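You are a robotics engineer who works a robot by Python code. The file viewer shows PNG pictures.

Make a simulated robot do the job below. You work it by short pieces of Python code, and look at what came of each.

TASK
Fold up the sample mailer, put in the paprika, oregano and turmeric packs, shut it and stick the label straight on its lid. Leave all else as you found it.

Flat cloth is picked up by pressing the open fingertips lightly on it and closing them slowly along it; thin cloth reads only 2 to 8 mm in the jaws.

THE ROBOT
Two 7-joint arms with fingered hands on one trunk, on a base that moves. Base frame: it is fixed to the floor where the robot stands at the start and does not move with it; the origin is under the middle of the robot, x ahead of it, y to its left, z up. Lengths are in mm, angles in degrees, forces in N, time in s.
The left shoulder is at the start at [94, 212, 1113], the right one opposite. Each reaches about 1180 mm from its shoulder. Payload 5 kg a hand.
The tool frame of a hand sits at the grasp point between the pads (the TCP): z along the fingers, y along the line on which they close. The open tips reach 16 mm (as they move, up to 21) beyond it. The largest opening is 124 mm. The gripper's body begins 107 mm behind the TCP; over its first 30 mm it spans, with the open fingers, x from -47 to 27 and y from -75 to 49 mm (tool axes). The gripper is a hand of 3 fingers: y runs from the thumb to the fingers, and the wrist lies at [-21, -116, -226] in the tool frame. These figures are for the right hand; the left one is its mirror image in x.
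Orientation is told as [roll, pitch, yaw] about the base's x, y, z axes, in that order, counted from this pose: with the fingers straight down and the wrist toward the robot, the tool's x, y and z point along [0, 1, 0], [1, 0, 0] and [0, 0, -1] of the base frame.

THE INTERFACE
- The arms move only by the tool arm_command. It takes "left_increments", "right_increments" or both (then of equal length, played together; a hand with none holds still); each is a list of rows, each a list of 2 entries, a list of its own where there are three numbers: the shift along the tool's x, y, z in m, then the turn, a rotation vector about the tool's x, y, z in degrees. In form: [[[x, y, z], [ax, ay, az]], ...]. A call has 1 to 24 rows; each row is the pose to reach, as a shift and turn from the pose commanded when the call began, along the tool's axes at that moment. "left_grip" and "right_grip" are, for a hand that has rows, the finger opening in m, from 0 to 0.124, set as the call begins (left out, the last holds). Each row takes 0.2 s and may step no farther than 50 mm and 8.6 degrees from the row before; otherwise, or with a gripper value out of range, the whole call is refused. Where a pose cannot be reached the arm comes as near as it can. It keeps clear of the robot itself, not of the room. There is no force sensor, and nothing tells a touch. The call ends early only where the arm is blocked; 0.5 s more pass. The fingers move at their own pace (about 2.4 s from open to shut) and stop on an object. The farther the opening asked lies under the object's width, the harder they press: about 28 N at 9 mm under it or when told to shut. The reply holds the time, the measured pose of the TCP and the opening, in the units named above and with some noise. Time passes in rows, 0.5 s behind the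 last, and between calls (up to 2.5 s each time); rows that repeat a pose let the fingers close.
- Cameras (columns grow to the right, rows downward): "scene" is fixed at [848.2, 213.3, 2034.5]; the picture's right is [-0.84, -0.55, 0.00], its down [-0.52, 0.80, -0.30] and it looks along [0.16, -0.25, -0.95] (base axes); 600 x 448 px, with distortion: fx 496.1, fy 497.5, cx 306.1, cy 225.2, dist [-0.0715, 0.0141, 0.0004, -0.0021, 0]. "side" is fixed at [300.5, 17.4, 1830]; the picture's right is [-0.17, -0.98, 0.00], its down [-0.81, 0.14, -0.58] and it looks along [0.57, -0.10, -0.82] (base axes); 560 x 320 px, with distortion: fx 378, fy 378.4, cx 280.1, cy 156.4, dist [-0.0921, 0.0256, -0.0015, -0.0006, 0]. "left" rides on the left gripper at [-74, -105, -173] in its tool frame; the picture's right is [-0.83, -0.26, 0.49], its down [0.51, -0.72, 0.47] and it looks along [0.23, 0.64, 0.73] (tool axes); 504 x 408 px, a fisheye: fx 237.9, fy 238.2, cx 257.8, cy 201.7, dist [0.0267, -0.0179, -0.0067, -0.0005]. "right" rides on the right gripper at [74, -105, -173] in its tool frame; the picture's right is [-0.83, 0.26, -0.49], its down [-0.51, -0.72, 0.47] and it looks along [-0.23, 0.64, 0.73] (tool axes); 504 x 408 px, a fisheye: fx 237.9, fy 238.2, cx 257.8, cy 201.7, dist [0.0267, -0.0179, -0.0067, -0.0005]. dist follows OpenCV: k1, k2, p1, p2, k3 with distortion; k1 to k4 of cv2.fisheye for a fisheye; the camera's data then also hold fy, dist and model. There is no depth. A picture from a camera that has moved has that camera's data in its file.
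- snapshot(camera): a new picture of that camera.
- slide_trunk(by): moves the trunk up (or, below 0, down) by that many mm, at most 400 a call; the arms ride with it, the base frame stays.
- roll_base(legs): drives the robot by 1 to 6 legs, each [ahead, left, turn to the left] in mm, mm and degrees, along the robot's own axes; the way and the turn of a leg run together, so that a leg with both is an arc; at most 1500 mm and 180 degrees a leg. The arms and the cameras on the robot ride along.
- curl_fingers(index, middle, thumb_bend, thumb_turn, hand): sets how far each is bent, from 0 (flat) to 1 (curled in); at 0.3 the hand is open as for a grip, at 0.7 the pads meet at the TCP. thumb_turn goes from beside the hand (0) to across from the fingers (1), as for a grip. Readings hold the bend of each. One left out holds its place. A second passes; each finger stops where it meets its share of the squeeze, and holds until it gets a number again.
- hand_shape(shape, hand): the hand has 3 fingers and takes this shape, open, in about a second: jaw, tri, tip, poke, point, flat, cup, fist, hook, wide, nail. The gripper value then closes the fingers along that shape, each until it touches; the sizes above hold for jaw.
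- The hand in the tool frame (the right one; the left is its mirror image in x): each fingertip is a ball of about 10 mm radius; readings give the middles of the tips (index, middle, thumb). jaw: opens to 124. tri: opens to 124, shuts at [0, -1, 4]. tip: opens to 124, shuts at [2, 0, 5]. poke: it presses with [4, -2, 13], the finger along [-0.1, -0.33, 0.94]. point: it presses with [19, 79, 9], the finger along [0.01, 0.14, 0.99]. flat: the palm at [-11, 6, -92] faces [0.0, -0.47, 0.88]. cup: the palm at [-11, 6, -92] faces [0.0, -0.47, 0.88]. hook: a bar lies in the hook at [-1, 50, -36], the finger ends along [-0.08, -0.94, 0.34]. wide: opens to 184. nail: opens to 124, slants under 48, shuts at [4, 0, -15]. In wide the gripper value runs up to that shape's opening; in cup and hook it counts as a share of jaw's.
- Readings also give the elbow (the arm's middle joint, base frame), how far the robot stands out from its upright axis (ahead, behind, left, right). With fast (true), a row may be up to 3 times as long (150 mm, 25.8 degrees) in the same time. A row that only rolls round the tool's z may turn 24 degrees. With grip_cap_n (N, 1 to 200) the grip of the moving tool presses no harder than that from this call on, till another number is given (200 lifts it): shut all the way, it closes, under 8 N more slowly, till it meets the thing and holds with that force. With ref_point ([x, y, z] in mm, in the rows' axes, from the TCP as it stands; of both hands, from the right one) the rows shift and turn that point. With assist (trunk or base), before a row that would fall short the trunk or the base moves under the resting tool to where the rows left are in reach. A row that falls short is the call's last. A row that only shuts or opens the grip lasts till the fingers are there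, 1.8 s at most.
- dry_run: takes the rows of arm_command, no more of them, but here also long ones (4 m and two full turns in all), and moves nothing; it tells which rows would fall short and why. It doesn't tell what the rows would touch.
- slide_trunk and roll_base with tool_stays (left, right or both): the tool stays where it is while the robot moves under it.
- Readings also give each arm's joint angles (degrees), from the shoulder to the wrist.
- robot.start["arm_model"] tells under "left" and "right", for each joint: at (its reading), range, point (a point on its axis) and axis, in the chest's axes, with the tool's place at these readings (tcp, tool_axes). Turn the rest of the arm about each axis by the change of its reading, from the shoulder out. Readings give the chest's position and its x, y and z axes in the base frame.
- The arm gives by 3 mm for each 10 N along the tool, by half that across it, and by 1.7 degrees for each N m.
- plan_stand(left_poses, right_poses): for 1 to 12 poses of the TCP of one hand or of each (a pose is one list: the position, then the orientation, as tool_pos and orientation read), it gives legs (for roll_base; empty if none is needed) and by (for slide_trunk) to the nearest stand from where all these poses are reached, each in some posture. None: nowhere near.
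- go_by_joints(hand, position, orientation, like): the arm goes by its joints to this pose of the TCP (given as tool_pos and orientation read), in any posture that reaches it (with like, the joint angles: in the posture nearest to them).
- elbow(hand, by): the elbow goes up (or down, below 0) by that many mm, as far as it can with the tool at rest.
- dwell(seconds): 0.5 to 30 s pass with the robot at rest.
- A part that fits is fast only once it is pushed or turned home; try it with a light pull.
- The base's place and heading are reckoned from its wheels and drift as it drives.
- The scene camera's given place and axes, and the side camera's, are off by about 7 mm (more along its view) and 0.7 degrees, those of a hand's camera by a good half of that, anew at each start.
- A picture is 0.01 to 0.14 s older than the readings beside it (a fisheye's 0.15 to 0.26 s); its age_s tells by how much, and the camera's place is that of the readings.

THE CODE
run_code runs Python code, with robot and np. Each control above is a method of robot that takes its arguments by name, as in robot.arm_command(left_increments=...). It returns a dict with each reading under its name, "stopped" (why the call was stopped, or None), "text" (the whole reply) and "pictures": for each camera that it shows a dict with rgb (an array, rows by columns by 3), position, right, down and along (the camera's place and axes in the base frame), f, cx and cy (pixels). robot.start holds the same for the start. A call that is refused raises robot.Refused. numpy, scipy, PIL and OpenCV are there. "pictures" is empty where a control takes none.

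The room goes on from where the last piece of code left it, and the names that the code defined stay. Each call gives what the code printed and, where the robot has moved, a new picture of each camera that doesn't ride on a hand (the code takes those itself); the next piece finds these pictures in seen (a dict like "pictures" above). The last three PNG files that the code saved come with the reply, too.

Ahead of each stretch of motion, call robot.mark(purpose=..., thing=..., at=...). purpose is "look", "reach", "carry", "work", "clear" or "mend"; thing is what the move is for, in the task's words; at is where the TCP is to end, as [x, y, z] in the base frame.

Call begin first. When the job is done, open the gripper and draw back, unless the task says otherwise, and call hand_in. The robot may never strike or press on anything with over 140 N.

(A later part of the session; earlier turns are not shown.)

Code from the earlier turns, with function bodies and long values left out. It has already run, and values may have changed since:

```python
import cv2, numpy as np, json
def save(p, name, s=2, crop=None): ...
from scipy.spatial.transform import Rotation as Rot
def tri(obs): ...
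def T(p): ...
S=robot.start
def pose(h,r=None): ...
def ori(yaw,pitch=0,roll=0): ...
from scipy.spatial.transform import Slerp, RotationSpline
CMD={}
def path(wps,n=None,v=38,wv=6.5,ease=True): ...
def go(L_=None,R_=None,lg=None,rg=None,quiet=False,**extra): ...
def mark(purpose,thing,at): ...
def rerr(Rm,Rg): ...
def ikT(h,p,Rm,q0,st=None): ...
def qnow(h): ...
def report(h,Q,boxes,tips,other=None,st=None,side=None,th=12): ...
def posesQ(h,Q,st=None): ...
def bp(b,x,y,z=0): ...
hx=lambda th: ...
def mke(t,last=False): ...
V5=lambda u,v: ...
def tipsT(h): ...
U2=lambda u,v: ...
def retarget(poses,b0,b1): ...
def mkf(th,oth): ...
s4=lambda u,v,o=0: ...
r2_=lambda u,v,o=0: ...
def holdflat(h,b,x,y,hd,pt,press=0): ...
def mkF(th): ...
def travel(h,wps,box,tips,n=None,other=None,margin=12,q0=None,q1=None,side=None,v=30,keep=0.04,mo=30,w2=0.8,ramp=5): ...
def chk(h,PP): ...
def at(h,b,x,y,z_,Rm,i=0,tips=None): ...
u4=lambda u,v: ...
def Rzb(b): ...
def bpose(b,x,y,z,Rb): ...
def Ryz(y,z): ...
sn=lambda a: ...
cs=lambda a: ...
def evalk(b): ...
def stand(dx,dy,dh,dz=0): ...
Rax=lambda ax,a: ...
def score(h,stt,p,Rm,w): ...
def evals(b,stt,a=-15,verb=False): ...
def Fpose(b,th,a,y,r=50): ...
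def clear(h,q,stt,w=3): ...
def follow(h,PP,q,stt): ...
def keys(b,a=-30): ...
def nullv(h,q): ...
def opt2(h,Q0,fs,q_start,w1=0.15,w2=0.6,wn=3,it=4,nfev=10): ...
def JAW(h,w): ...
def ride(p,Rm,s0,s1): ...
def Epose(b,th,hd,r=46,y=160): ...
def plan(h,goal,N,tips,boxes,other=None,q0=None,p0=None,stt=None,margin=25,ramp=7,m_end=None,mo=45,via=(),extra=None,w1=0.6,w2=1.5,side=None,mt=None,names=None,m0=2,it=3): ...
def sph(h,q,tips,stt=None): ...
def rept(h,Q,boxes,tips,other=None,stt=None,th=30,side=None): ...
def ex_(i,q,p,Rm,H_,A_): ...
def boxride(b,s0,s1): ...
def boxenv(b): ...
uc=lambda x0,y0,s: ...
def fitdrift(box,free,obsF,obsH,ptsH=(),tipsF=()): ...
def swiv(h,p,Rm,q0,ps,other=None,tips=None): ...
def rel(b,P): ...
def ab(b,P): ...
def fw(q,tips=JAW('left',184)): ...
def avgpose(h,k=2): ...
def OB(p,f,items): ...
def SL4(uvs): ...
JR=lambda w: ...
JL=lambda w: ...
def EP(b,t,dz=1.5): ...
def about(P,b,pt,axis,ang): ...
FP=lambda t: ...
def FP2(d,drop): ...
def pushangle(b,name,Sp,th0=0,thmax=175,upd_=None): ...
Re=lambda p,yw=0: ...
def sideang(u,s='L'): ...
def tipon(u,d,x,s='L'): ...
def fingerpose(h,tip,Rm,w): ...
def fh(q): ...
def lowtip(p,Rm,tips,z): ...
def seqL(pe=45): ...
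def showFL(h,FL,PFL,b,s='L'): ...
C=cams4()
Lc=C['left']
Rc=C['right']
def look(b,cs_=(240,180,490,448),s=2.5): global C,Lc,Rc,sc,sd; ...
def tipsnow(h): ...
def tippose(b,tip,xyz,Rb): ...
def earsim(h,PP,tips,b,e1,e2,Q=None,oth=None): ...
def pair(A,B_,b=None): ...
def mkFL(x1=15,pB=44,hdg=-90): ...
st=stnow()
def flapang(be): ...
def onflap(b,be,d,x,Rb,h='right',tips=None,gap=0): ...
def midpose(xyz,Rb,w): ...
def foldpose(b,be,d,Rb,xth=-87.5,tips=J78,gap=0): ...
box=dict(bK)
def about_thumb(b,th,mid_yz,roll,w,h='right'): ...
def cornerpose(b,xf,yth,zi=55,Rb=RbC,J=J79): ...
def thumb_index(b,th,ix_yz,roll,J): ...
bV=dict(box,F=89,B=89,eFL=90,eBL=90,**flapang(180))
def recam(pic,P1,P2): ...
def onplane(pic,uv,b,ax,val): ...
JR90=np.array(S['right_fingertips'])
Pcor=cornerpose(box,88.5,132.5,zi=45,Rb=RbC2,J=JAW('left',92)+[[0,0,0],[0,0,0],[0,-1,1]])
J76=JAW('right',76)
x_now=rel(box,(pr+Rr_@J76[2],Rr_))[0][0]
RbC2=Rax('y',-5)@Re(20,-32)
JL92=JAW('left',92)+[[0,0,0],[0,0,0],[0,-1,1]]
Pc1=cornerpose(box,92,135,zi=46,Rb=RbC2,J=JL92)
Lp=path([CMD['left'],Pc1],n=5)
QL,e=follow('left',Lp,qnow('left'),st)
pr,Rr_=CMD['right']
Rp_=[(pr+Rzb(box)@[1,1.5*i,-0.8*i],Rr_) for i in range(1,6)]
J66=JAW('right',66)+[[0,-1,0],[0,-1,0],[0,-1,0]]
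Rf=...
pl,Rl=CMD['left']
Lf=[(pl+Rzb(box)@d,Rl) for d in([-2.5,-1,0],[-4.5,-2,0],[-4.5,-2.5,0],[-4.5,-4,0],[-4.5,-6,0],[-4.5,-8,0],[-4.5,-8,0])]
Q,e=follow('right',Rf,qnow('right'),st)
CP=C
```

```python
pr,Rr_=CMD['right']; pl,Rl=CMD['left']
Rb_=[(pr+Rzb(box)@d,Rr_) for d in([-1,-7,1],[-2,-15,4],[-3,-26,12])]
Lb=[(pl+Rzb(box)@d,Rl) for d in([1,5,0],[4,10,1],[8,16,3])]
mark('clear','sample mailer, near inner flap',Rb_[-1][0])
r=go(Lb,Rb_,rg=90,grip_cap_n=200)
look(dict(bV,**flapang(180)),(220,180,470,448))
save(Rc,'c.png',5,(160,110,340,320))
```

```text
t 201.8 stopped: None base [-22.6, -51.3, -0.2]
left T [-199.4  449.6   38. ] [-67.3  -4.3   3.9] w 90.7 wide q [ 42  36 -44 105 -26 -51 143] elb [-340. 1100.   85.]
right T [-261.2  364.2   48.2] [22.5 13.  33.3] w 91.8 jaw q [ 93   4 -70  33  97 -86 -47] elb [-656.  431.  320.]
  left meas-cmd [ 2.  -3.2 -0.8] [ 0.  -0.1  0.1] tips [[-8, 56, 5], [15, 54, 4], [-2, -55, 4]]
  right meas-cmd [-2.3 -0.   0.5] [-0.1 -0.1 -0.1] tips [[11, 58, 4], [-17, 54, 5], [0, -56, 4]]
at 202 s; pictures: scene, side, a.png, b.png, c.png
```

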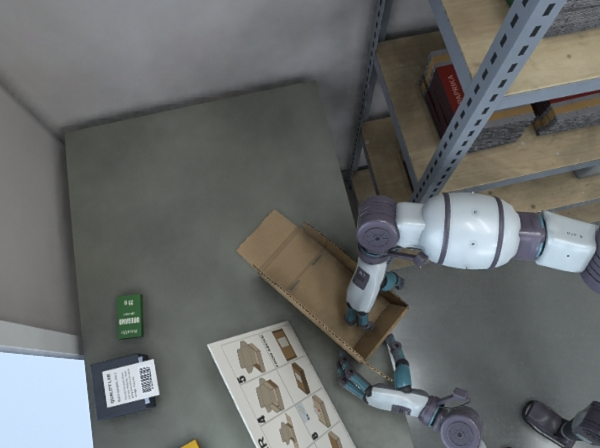

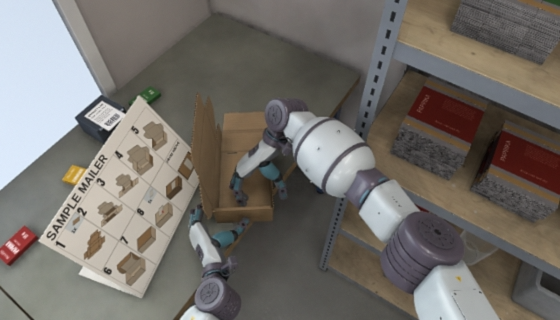

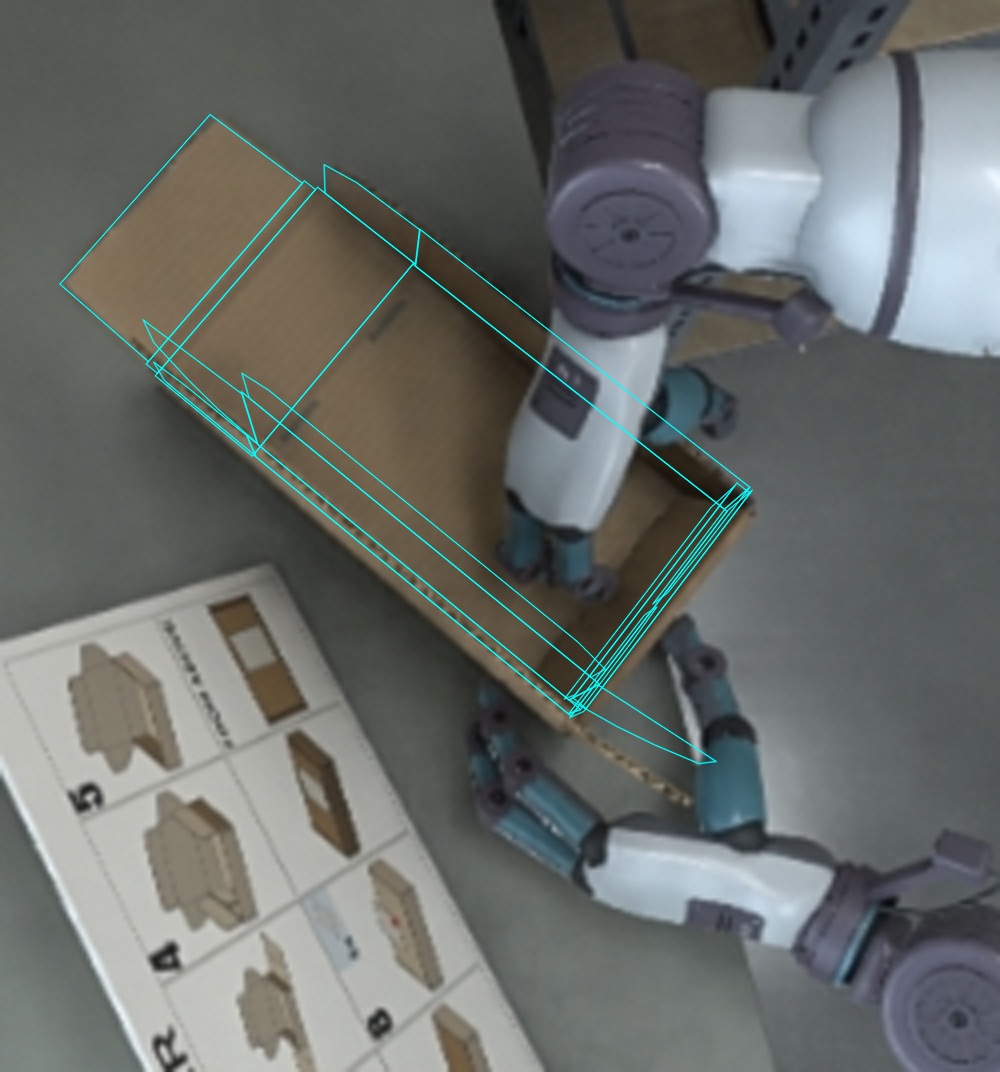

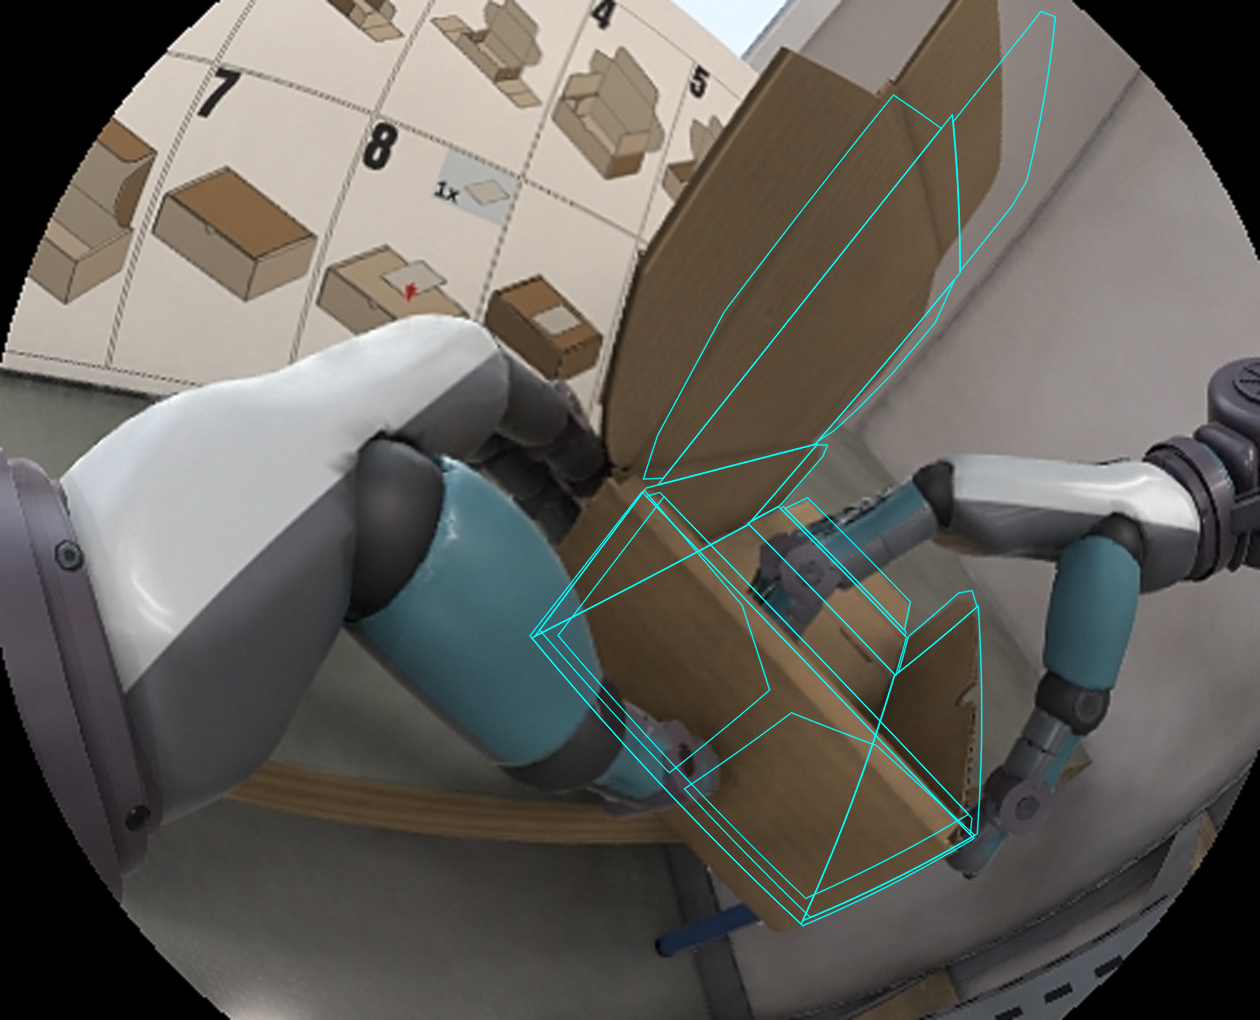

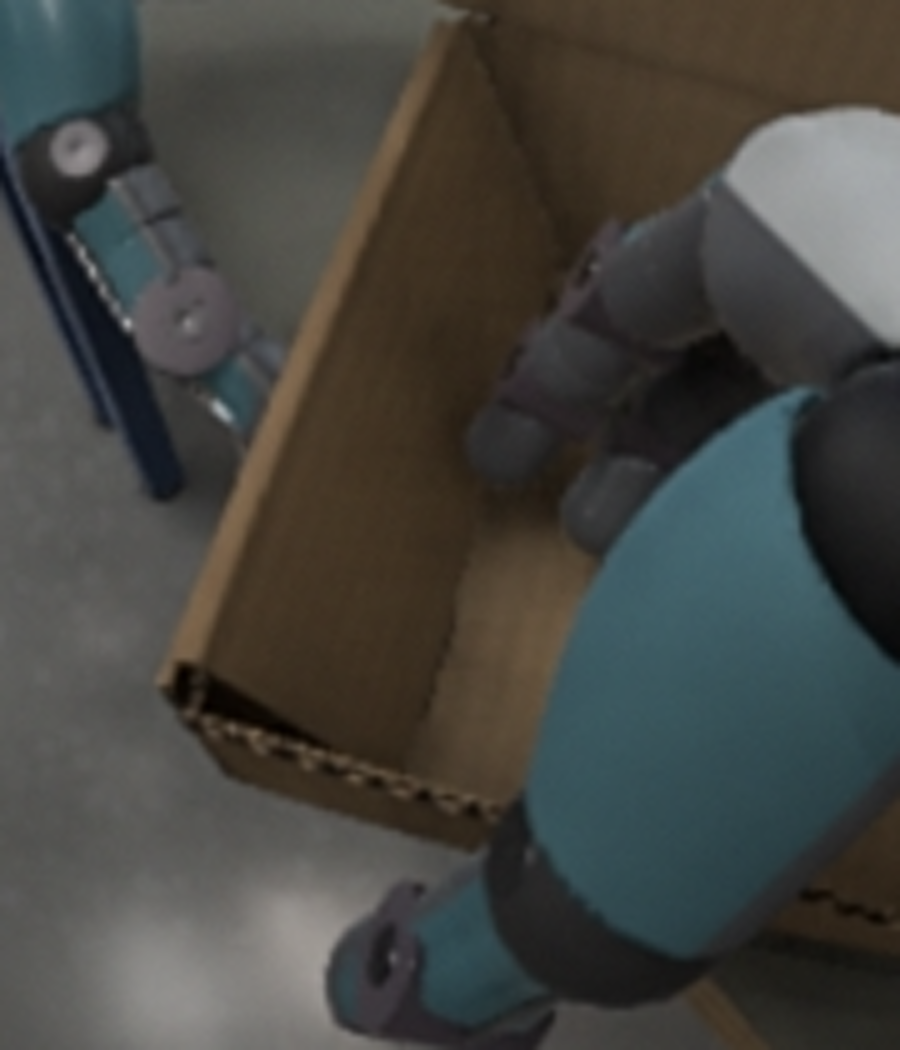

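```python
save(CP['right'],'a.png',14,(212,225,272,295)); save(CP['left'],'b.png',14,(355,305,410,365)); save(CP['left'],'c.png',14,(225,170,280,225))
```

```text
at 202 s; pictures: a.png, b.png, c.png
```

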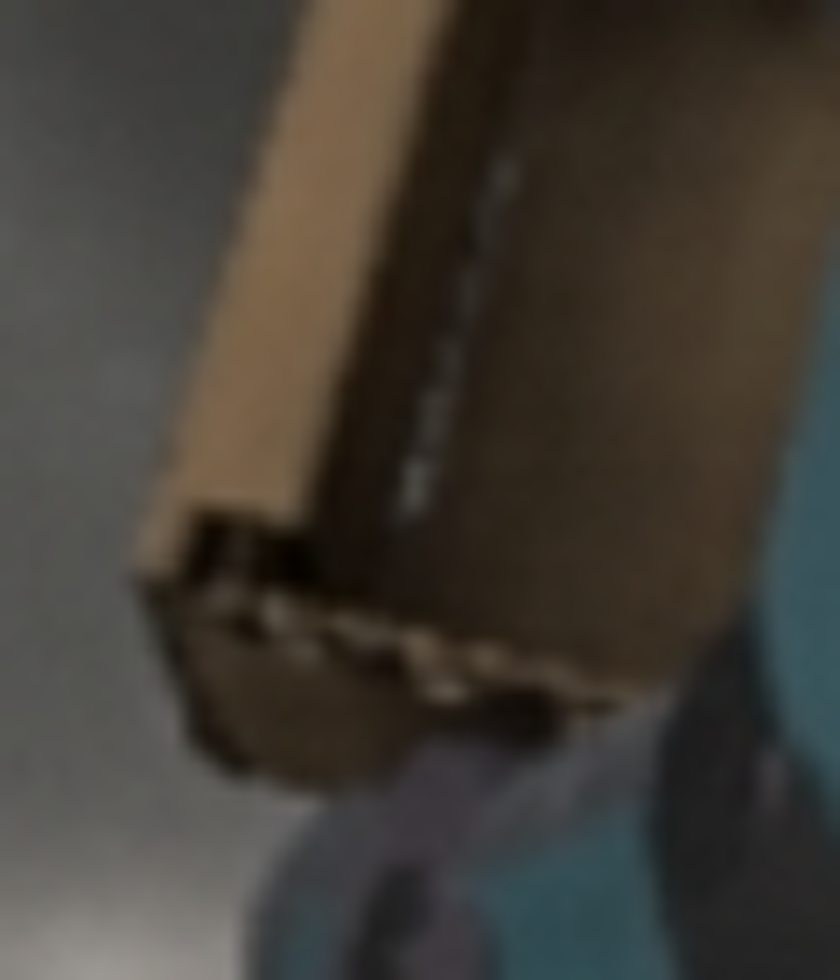

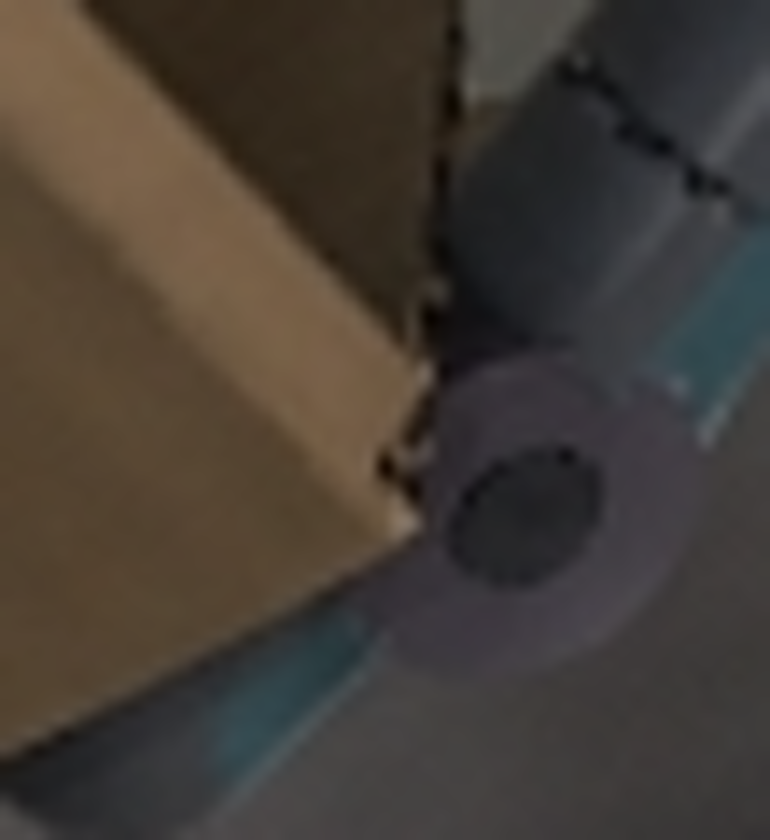

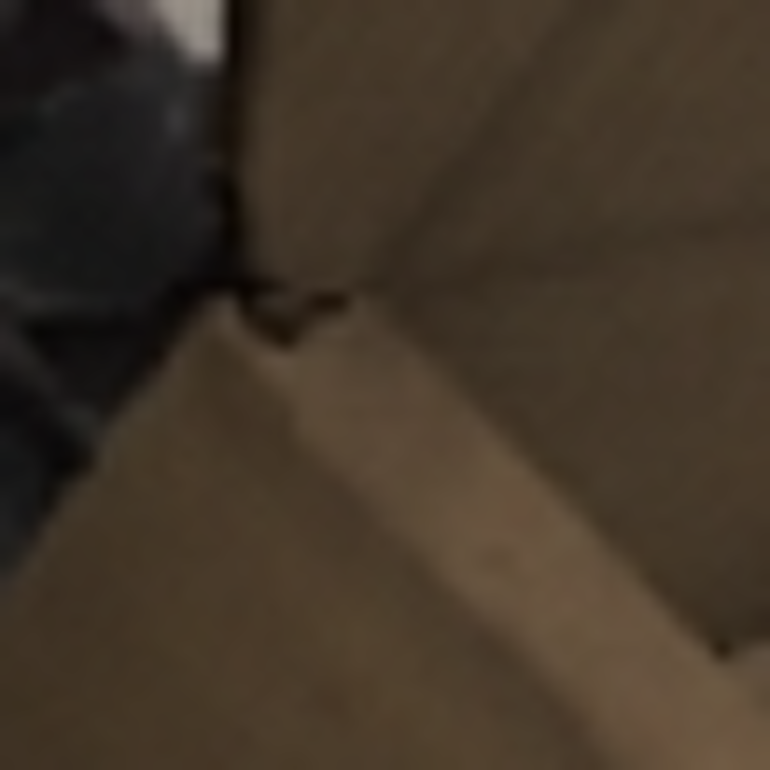

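```python
fa=uc(212,225,14); fb=uc(355,305,14); fc=uc(225,170,14)
def trib(obs,b=None):
    X,res=tri(obs); return rel(b or box,(T(X),np.eye(3)))[0].round(1),np.round(res,1).tolist()
print('wall corner',trib([(CP['left'],fb(412,528)),(CP['right'],fa(138,575))]))
print('notch',trib([(CP['left'],fb(385,465)),(CP['right'],fa(195,510))]))
print('strip inner',trib([(CP['left'],fb(430,372)),(CP['right'],fa(310,540))]))
for nm,uv in[('notch',(385,465)),('inner',(430,372))]: print(nm,[onplane(CP['left'],fb(*uv),box,0,x).tolist() for x in(-74,)])
for nm,uv in[('corner',(220,295)),('notch',(288,350)),('inner',(360,290))]: print('B',nm,[onplane(CP['left'],fc(*uv),box,0,x).tolist() for x in(72,76)])
print(rel(box,(T(np.array(CP['left']['position'])),np.eye(3)))[0],rel(box,(T(np.array(CP['right']['position'])),np.eye(3)))[0])
print('slot light',onplane(CP['right'],fa(410,515),box,2,1),onplane(CP['right'],fa(505,165),box,2,1))
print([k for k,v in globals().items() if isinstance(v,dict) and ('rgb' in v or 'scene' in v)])
```

```text
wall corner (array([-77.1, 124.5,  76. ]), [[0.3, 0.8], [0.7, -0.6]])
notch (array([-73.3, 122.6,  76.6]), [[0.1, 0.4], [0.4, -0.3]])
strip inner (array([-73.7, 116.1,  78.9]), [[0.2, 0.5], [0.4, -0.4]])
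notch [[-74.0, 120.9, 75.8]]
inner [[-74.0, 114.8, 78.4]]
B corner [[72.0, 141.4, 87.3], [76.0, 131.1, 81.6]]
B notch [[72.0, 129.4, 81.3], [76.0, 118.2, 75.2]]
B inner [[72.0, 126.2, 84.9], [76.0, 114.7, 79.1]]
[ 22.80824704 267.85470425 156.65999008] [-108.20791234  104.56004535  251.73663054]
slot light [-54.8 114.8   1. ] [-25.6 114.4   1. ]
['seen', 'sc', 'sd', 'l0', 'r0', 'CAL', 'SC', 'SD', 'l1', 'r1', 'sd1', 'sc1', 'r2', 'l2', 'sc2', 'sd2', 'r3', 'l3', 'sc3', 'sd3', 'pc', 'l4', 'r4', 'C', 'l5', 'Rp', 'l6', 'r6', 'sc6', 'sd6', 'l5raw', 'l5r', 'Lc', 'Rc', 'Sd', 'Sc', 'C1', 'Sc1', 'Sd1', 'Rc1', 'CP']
at 202 s; pictures: none, as the robot has not moved
```

```python
box['c']=tuple(np.array(box['c'])+(Rzb(box)@[-0.5,3,0])[:2]); bV['c']=box['c']
print([rel(box,(t,np.eye(3)))[0].round(1).tolist() for t in tipsT('right')],[rel(box,(t,np.eye(3)))[0].round(1).tolist() for t in tipsT('left')])
Pc1=cornerpose(box,88,132,zi=49,Rb=RbC2,J=JL92); print([rel(box,(Pc1[0]+Pc1[1]@x,Pc1[1]))[0].round().tolist() for x in JL92])
Lp=path([CMD['left'],Pc1],n=4)
Pr1=thumb_index(box,(-85,97,54),(88,39),-22,J66)[0]; Rp_=path([CMD['right'],Pr1],n=4)
mark('mend','sample mailer, near inner flap',Rp_[-1][0])
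r=go(Lp,Rp_,rg=70,grip_cap_n=6)
for h in('left','right'): print(h,[rel(box,(t,np.eye(3)))[0].round(1).tolist() for t in tipsnow(h)[0]])
look(dict(bV,**flapang(155)),(220,180,470,448))
```

```text
[[10.7, 85.9, 35.3], [3.4, 60.5, 25.0], [-102.1, 81.0, 57.0]] [[96.1, 73.1, 47.5], [101.7, 81.3, 26.8], [4.6, 134.1, 33.8]]
[[88.0, 69.0, 49.0], [95.0, 76.0, 26.0], [-4.0, 132.0, 33.0]]
t 203.4 stopped: None base [-22.6, -51.3, -0.2]
left T [-201.3  440.5   37.7] [-67.2  -4.3   3.8] w 91.4 wide q [ 43  34 -44 104 -26 -51 142] elb [-340. 1090.   83.]
right T [-265.8  376.1   49.8] [22.2 11.1 24.1] w 64.8 jaw q [ 90  11 -69  47  96 -80 -34] elb [-707.  399.  298.]
  left meas-cmd [ 1.8 -1.2 -1.1] [ 0.1 -0.1 -0. ] tips [[-8, 56, 5], [15, 54, 4], [1, -58, 3]]
  right meas-cmd [-2.1  0.7  1.6] [-0.3  0.   0.1] tips [[8, 41, 5], [-15, 42, 5], [-2, -43, 4]]
left [[89.6, 67.9, 47.0], [94.9, 74.5, 26.0], [-3.6, 132.6, 31.0]]
right [[-3.0, 88.4, 40.0], [-7.9, 67.8, 31.0], [-85.4, 96.9, 53.0]]
at 203 s; pictures: scene, side, a.png, b.png, c.png
```

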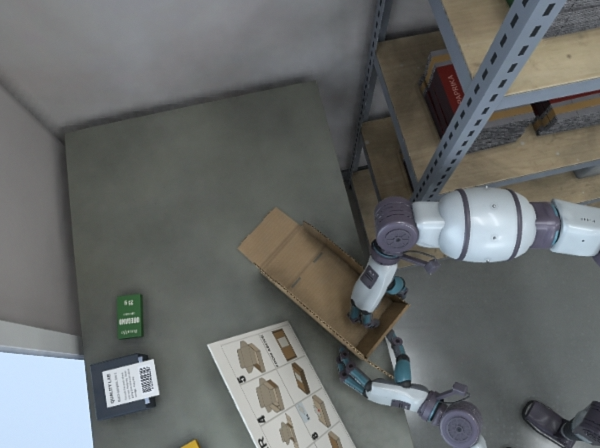

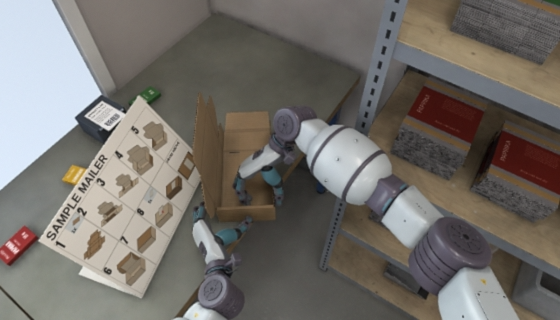

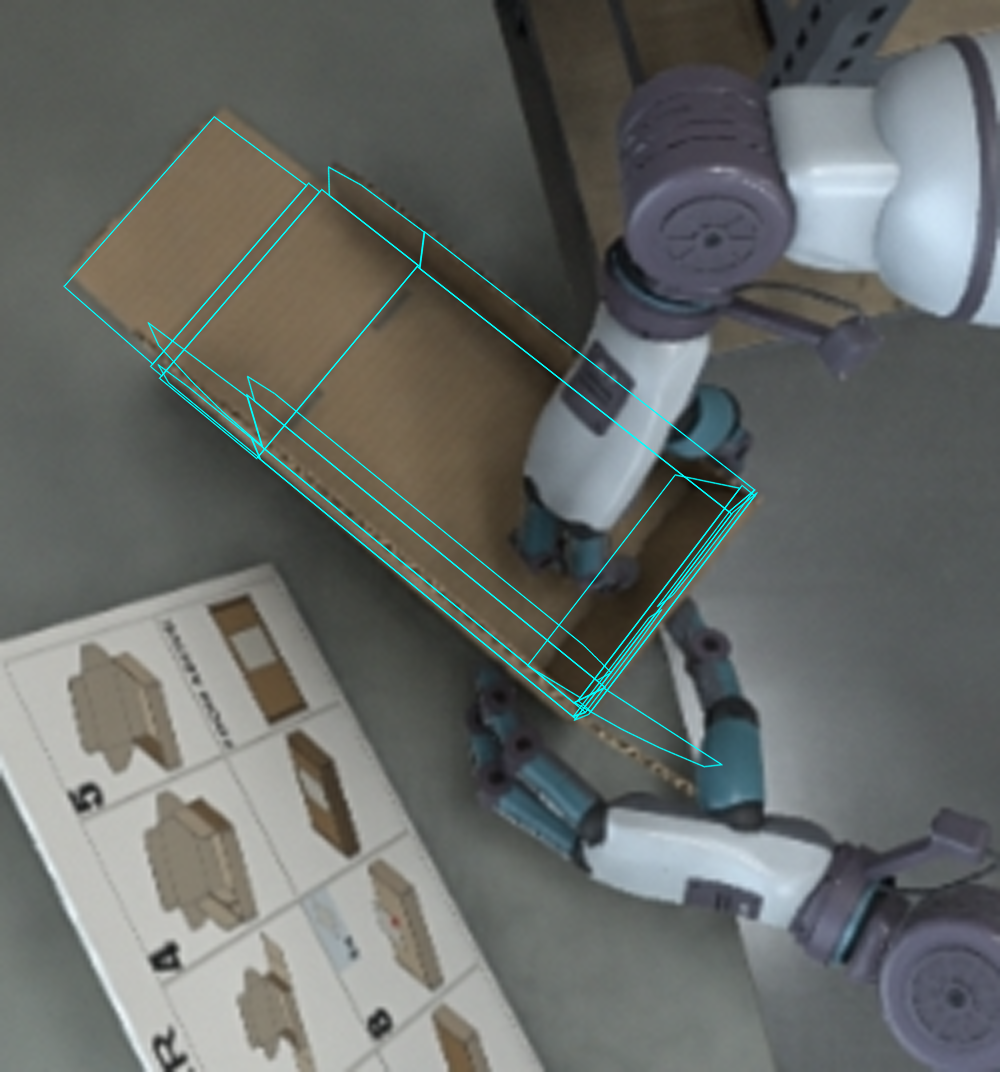

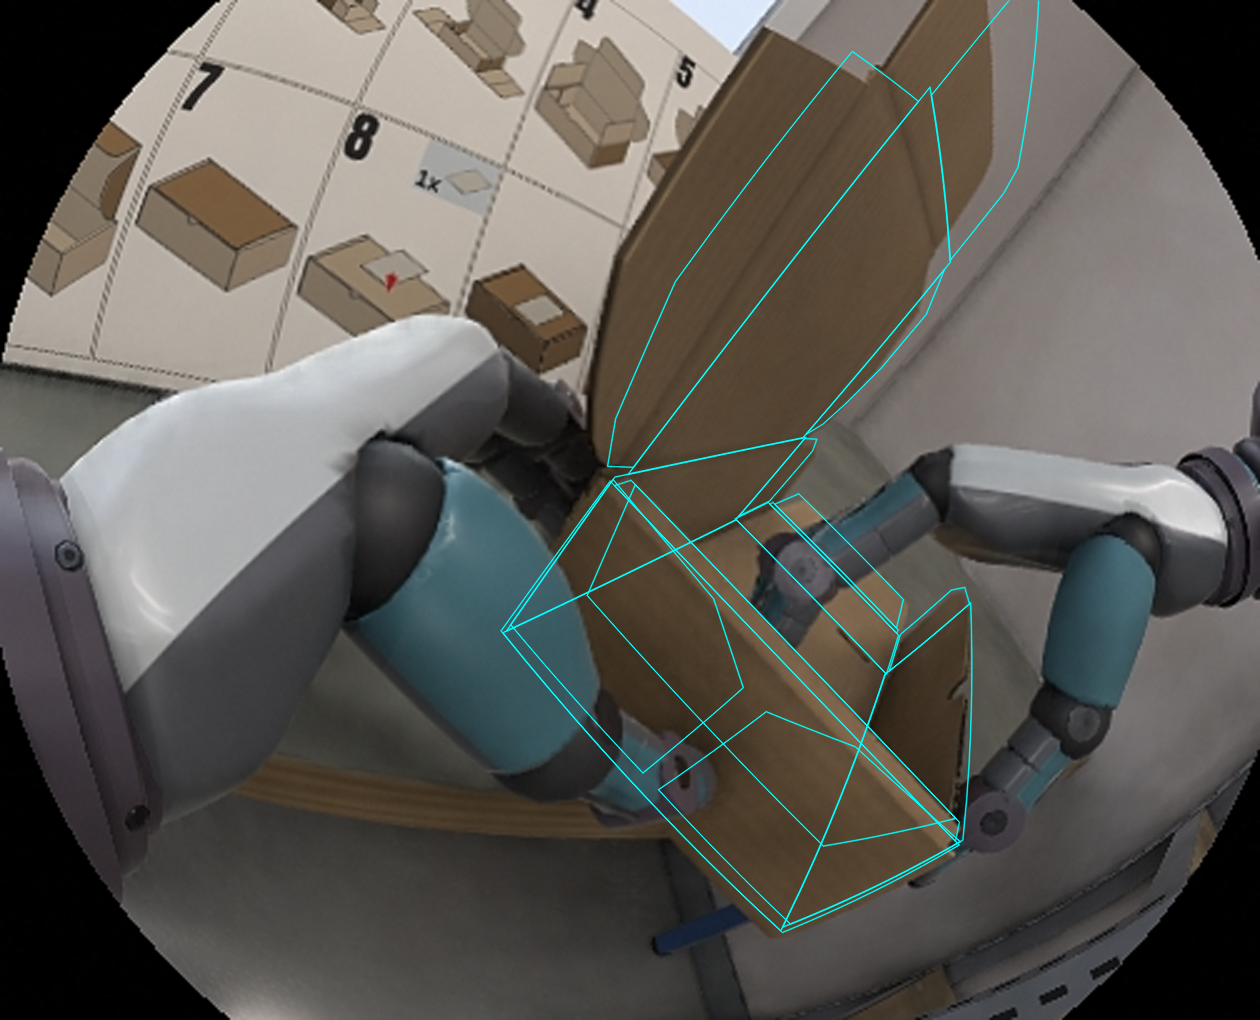

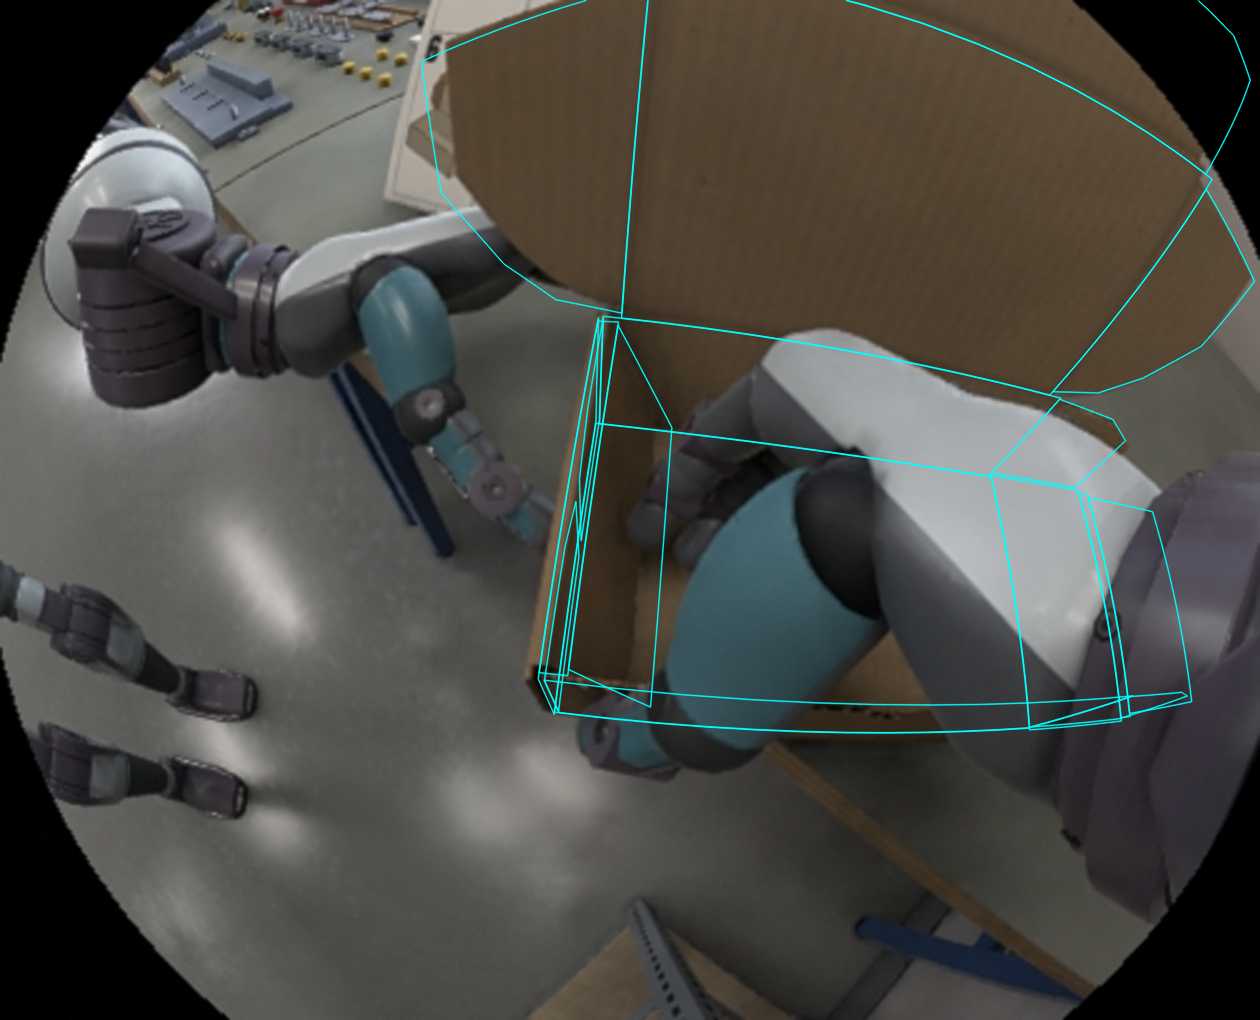

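```python
Rf=[thumb_index(box,(-86.5,yt,zt),ix,-22,J66)[0] for yt,zt,ix in[(98,53,(93,37.5)),(100,52,(98,36.5)),(102,52,(103,36)),(104,51.5,(107,35.5)),(105,51,(109,35)),(105,47,(109,31)),(105,43.5,(109,27.5)),(105,40.5,(109,24.5)),(105,40.5,(109,24.5))]]
pl,Rl=CMD['left']; Lf=[(pl+Rzb(box)@d,Rl) for d in([-3,0,0],[-5,-0.5,0],[-5,-1.5,0],[-5,-3.5,0],[-5,-5.5,0])]
mark('work','sample mailer, near inner flap',Rf[-1][0])
r=go(Lf,Rf,rg=66,grip_cap_n=40)
for h in('left','right'): print(h,[rel(box,(t,np.eye(3)))[0].round(1).tolist() for t in tipsT(h)], (Rzb(box).T@(pose(h)[0]-CMD[h][0])).round(1))
look(None,(220,180,470,448)); CP2=C
save(Rc,'a.png',14,(212,225,272,295)); save(Lc,'b.png',14,(355,305,410,365)); save(Rc,'c.png',5,(160,110,340,320))
```

```text
t 205.8 stopped: None base [-22.6, -51.3, -0.2]
left T [-203.4  436.9   38. ] [-67.1  -4.3   3. ] w 94.8 wide q [ 43  34 -44 104 -25 -50 141] elb [-339. 1089.   80.]
right T [-274.1  382.7   37. ] [22.1 11.6 31.3] w 66.2 jaw q [ 91  10 -71  45  97 -82 -41] elb [-697.  406.  298.]
  left meas-cmd [ 0.5  2.6 -0.8] [ 0.2 -0.  -0.8] tips [[-8, 56, 5], [15, 54, 4], [2, -59, 4]]
  right meas-cmd [-1.4 -4.2  2.8] [-0.3 -0.3 -1.4] tips [[8, 43, 4], [-15, 42, 5], [1, -45, 3]]
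left [[84.8, 64.4, 47.5], [90.6, 72.6, 26.8], [-7.7, 130.0, 30.5]] [ 1.9  1.8 -0.8]
right [[-3.7, 104.5, 27.2], [-8.5, 83.8, 18.5], [-90.9, 104.5, 43.4]] [-3.6 -2.6  2.8]
at 206 s; pictures: scene, side, a.png, b.png, c.png
```

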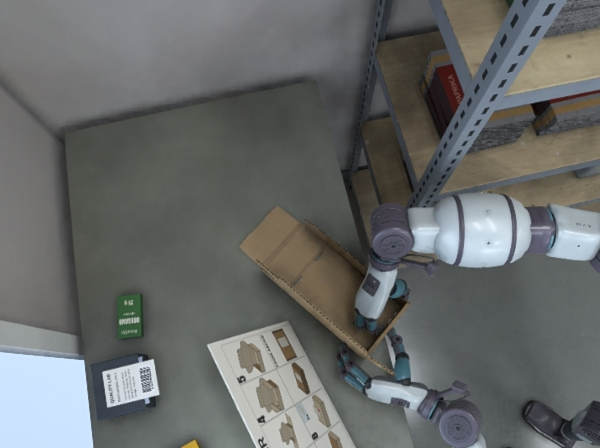

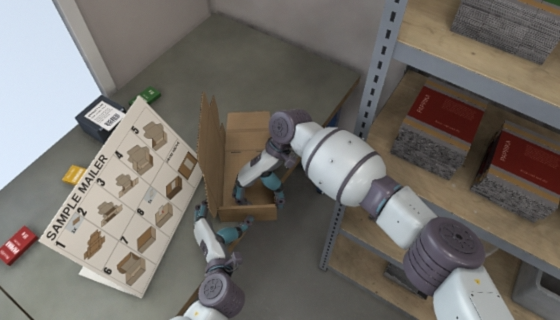

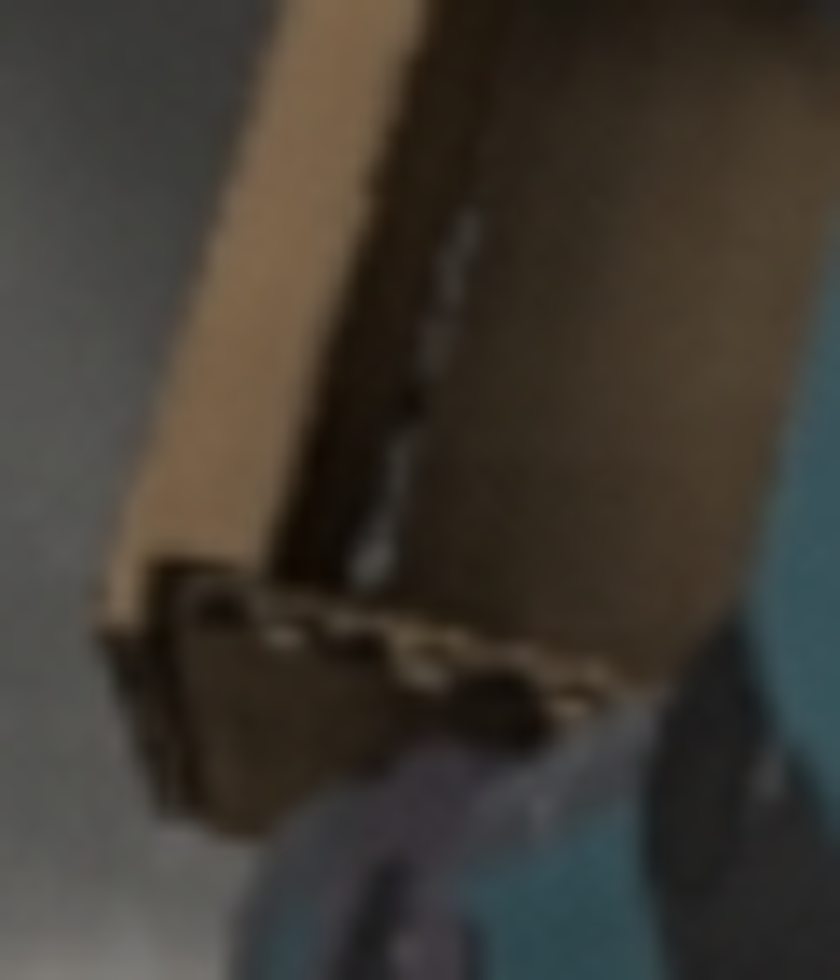

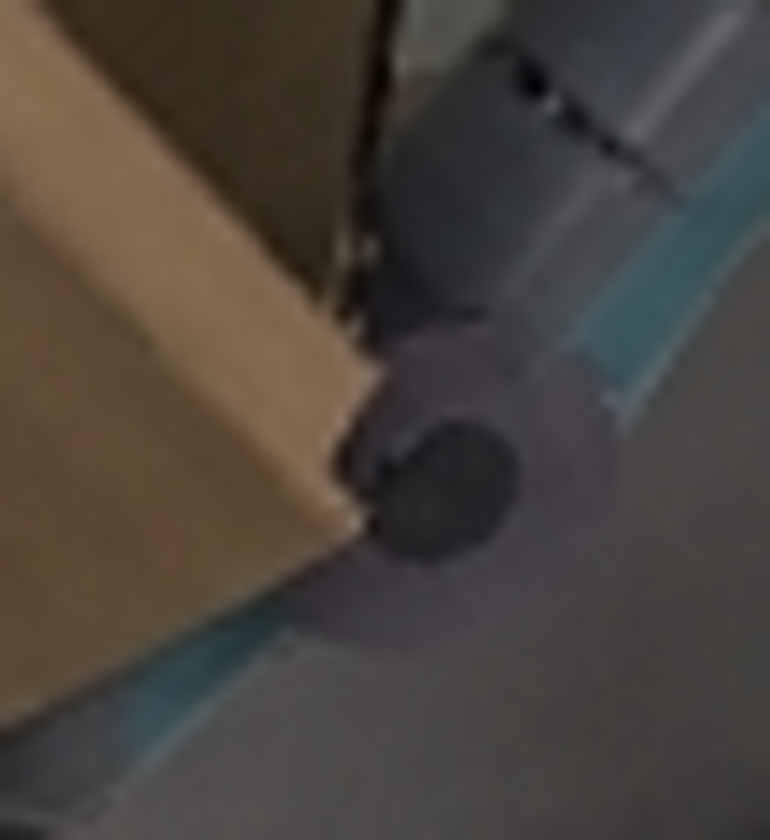

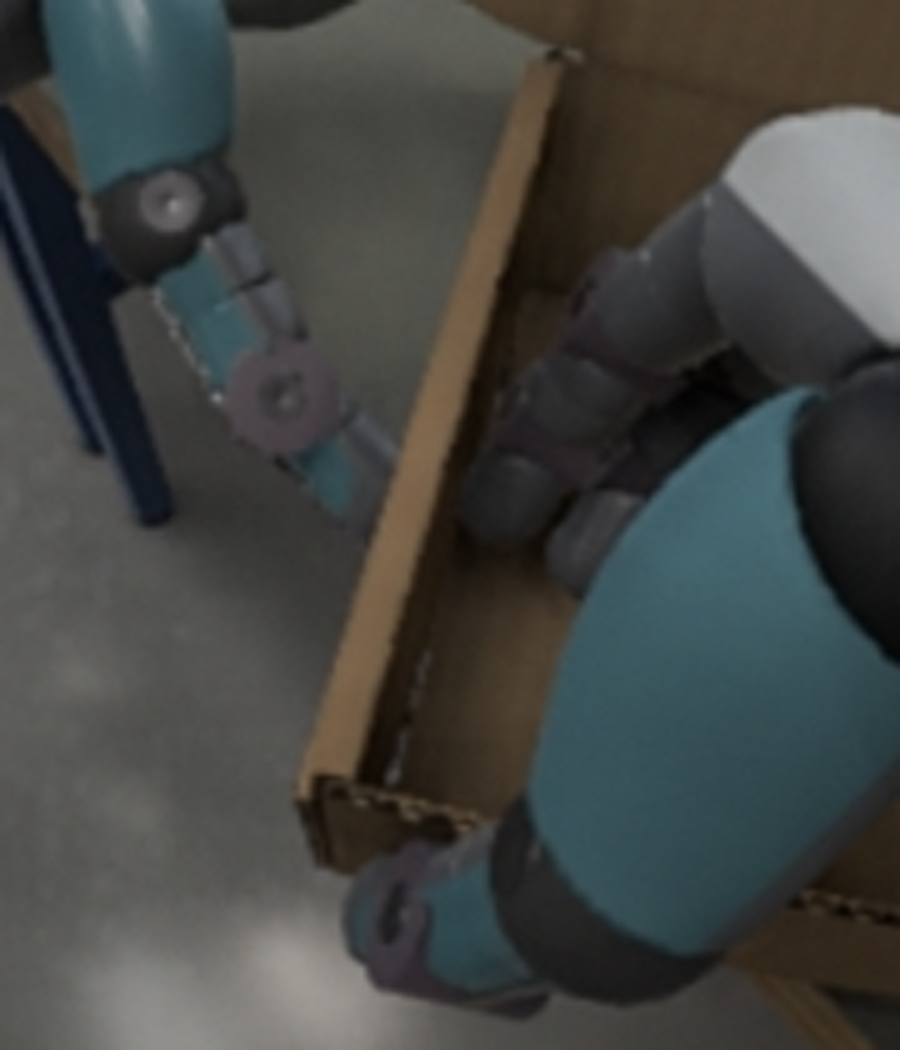

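```python
pr,Rr_=rel(box,CMD['right']); Rb0=Rr_
Rb1=ori(-58,-6,-10); sl=Slerp([0,1],Rot.from_matrix([Rb0,Rb1]))
RN=[];TO=[]
for i in range(8):
    w=min(84,66+10.4*(i+1)); f=[.08,.2,.34,.48,.62,.76,.9,1][i]; J=JAW('right',w)
    RN.append(tippose(box,J[0],(-1,108+1.5*f,27+4*f),sl(f).as_matrix())); TO.append(J)
J84=JAW('right',84)
for y,z in((112,30),(113.5,26.5),(114,22.5),(114,19),(114,19)): RN.append(tippose(box,J84[0],(-1,y,z),Rb1)); TO.append(J84)
oL=sph('left',qnow('left'),np.array(S['left_fingertips']))
Q,e=follow('right',RN,qnow('right'),st); print(e,chk('right',RN)); rept('right',Q,dict(bV,**flapang(180)),TO,oL,th=12)
for i in(0,3,7,11): print([rel(box,(RN[i][0]+RN[i][1]@x,RN[i][1]))[0].round().tolist() for x in TO[i]])
print(pair(sph('right',Q[-1],J84),oL))
```

```text
0.05966401822161889 (8, np.float64(7.5))
0 [-48, 104, 38] [90, 12, -71, 49, 97, -80, -37] table:8 oth:7 | base:6#19 F:5#25 eFL:-0#13 eBL:0#13 SL:1#13 TL:9#10 IL:-8#13
1 [-52, 111, 40] [89, 16, -71, 58, 94, -75, -28] table:10 oth:6 | base:7#19 F:11#25 eFL:-1#13 eBL:0#13 SL:1#13 TL:9#10 IL:-8#13
2 [-51, 118, 40] [88, 20, -72, 65, 91, -70, -17] table:11 oth:6 | base:9#19 eFL:-1#13 eBL:0#13 SL:1#13 TL:9#10 IL:-8#13
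3 [-49, 125, 41] [87, 23, -73, 72, 86, -65, -6] table:12 oth:5 | base:10#19 eFL:-1#13 eBL:-0#13 SL:0#13 TL:9#10 IL:-9#13
4 [-47, 131, 41] [87, 25, -75, 78, 80, -62, 5] table:13 oth:5 | base:11#19 eFL:-1#13 eBL:-0#13 SL:0#13 TL:9#9 IL:-9#13
5 [-44, 137, 40] [87, 27, -76, 83, 72, -59, 18] table:15 oth:5 | eFL:-1#13 eBL:-0#13 SL:0#13 TL:8#9 IL:-9#13
6 [-40, 143, 40] [87, 28, -77, 88, 64, -59, 31] table:16 oth:4 | eFL:-1#13 eBL:-1#13 SL:-0#13 TL:7#9 IL:-9#13
7 [-37, 147, 40] [86, 28, -78, 91, 58, -59, 39] table:17 oth:4 | eFL:-2#13 eBL:-1#13 SL:-0#13 TL:6#9 IL:-9#13
8 [-37, 149, 39] [86, 29, -78, 91, 58, -60, 40] table:16 oth:2 | eFL:-4#13 eBL:-3#13 SL:-3#13 TL:3#9 IL:-10#13
9 [-37, 151, 35] [86, 29, -78, 91, 57, -59, 40] table:13 oth:2 | base:10#19 eFL:-5#13 eBL:-4#13 SL:-4#13 TL:0#9 IL:-8#13
10 [-37, 151, 31] [86, 29, -78, 91, 57, -59, 40] table:9 oth:4 | base:6#19 eFL:-6#13 eBL:-4#13 SL:-5#13 TL:-2#9 IL:-8#12
11 [-37, 151, 28] [86, 28, -78, 91, 57, -59, 40] table:6 oth:5 | base:2#19 eFL:-6#13 eBL:-4#13 SL:-5#13 TL:-2#9 IL:-8#12
12 [-37, 151, 28] [86, 28, -78, 91, 57, -59, 40] table:6 oth:5 | base:2#19 eFL:-6#13 eBL:-4#13 SL:-5#13 TL:-2#9 IL:-8#12
[[-1.0, 108.0, 27.0], [-5.0, 86.0, 18.0], [-96.0, 112.0, 46.0]]
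[[-1.0, 109.0, 29.0], [-13.0, 88.0, 22.0], [-94.0, 151.0, 47.0]]
[[-1.0, 110.0, 31.0], [-21.0, 96.0, 27.0], [-65.0, 191.0, 42.0]]
[[-1.0, 114.0, 19.0], [-21.0, 101.0, 15.0], [-65.0, 196.0, 30.0]]
(5, 12, [1, 108, 33], 26, [-9, 132, 37])
at 206 s; pictures: none, as the robot has not moved
```

```python
mark('work','sample mailer, near inner flap',RN[-1][0])
r=go(None,RN,rg=84)
for h in('left','right'): print(h,[rel(box,(t,np.eye(3)))[0].round(1).tolist() for t in tipsT(h)], (Rzb(box).T@(pose(h)[0]-CMD[h][0])).round(1))
look(None,(220,180,470,448)); CP3=C
save(Lc,'b.png',14,(355,305,410,365))
```

```text
t 208.9 stopped: None base [-22.6, -51.3, -0.2]
left T [-205.2  436.5   37.2] [-67.1  -4.1   3.1] w 92.3 wide q [ 43  34 -44 104 -25 -50 142] elb [-341. 1087.   86.]
right T [-297.8  425.4   32.5] [  9.6   4.9 -22.2] w 83.3 jaw q [ 84  29 -77  92  55 -60  41] elb [-848.  347.  265.]
  left meas-cmd [-1.3  2.2 -1.6] [ 0.2  0.2 -0.7] tips [[-9, 55, 5], [15, 54, 4], [0, -58, 4]]
  right meas-cmd [-0.6 -5.4  4.8] [-0.8 -0.8 -1.1] tips [[9, 54, 5], [-15, 52, 5], [0, -52, 2]]
left [[83.1, 65.8, 47.5], [88.9, 73.6, 25.8], [-9.4, 130.2, 31.5]] [ 0.2  2.6 -1.6]
right [[-3.7, 107.0, 24.9], [-24.6, 96.3, 21.1], [-67.2, 191.3, 34.7]] [-3.7 -4.   4.8]
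at 209 s; pictures: scene, side, a.png, c.png, b.png
```

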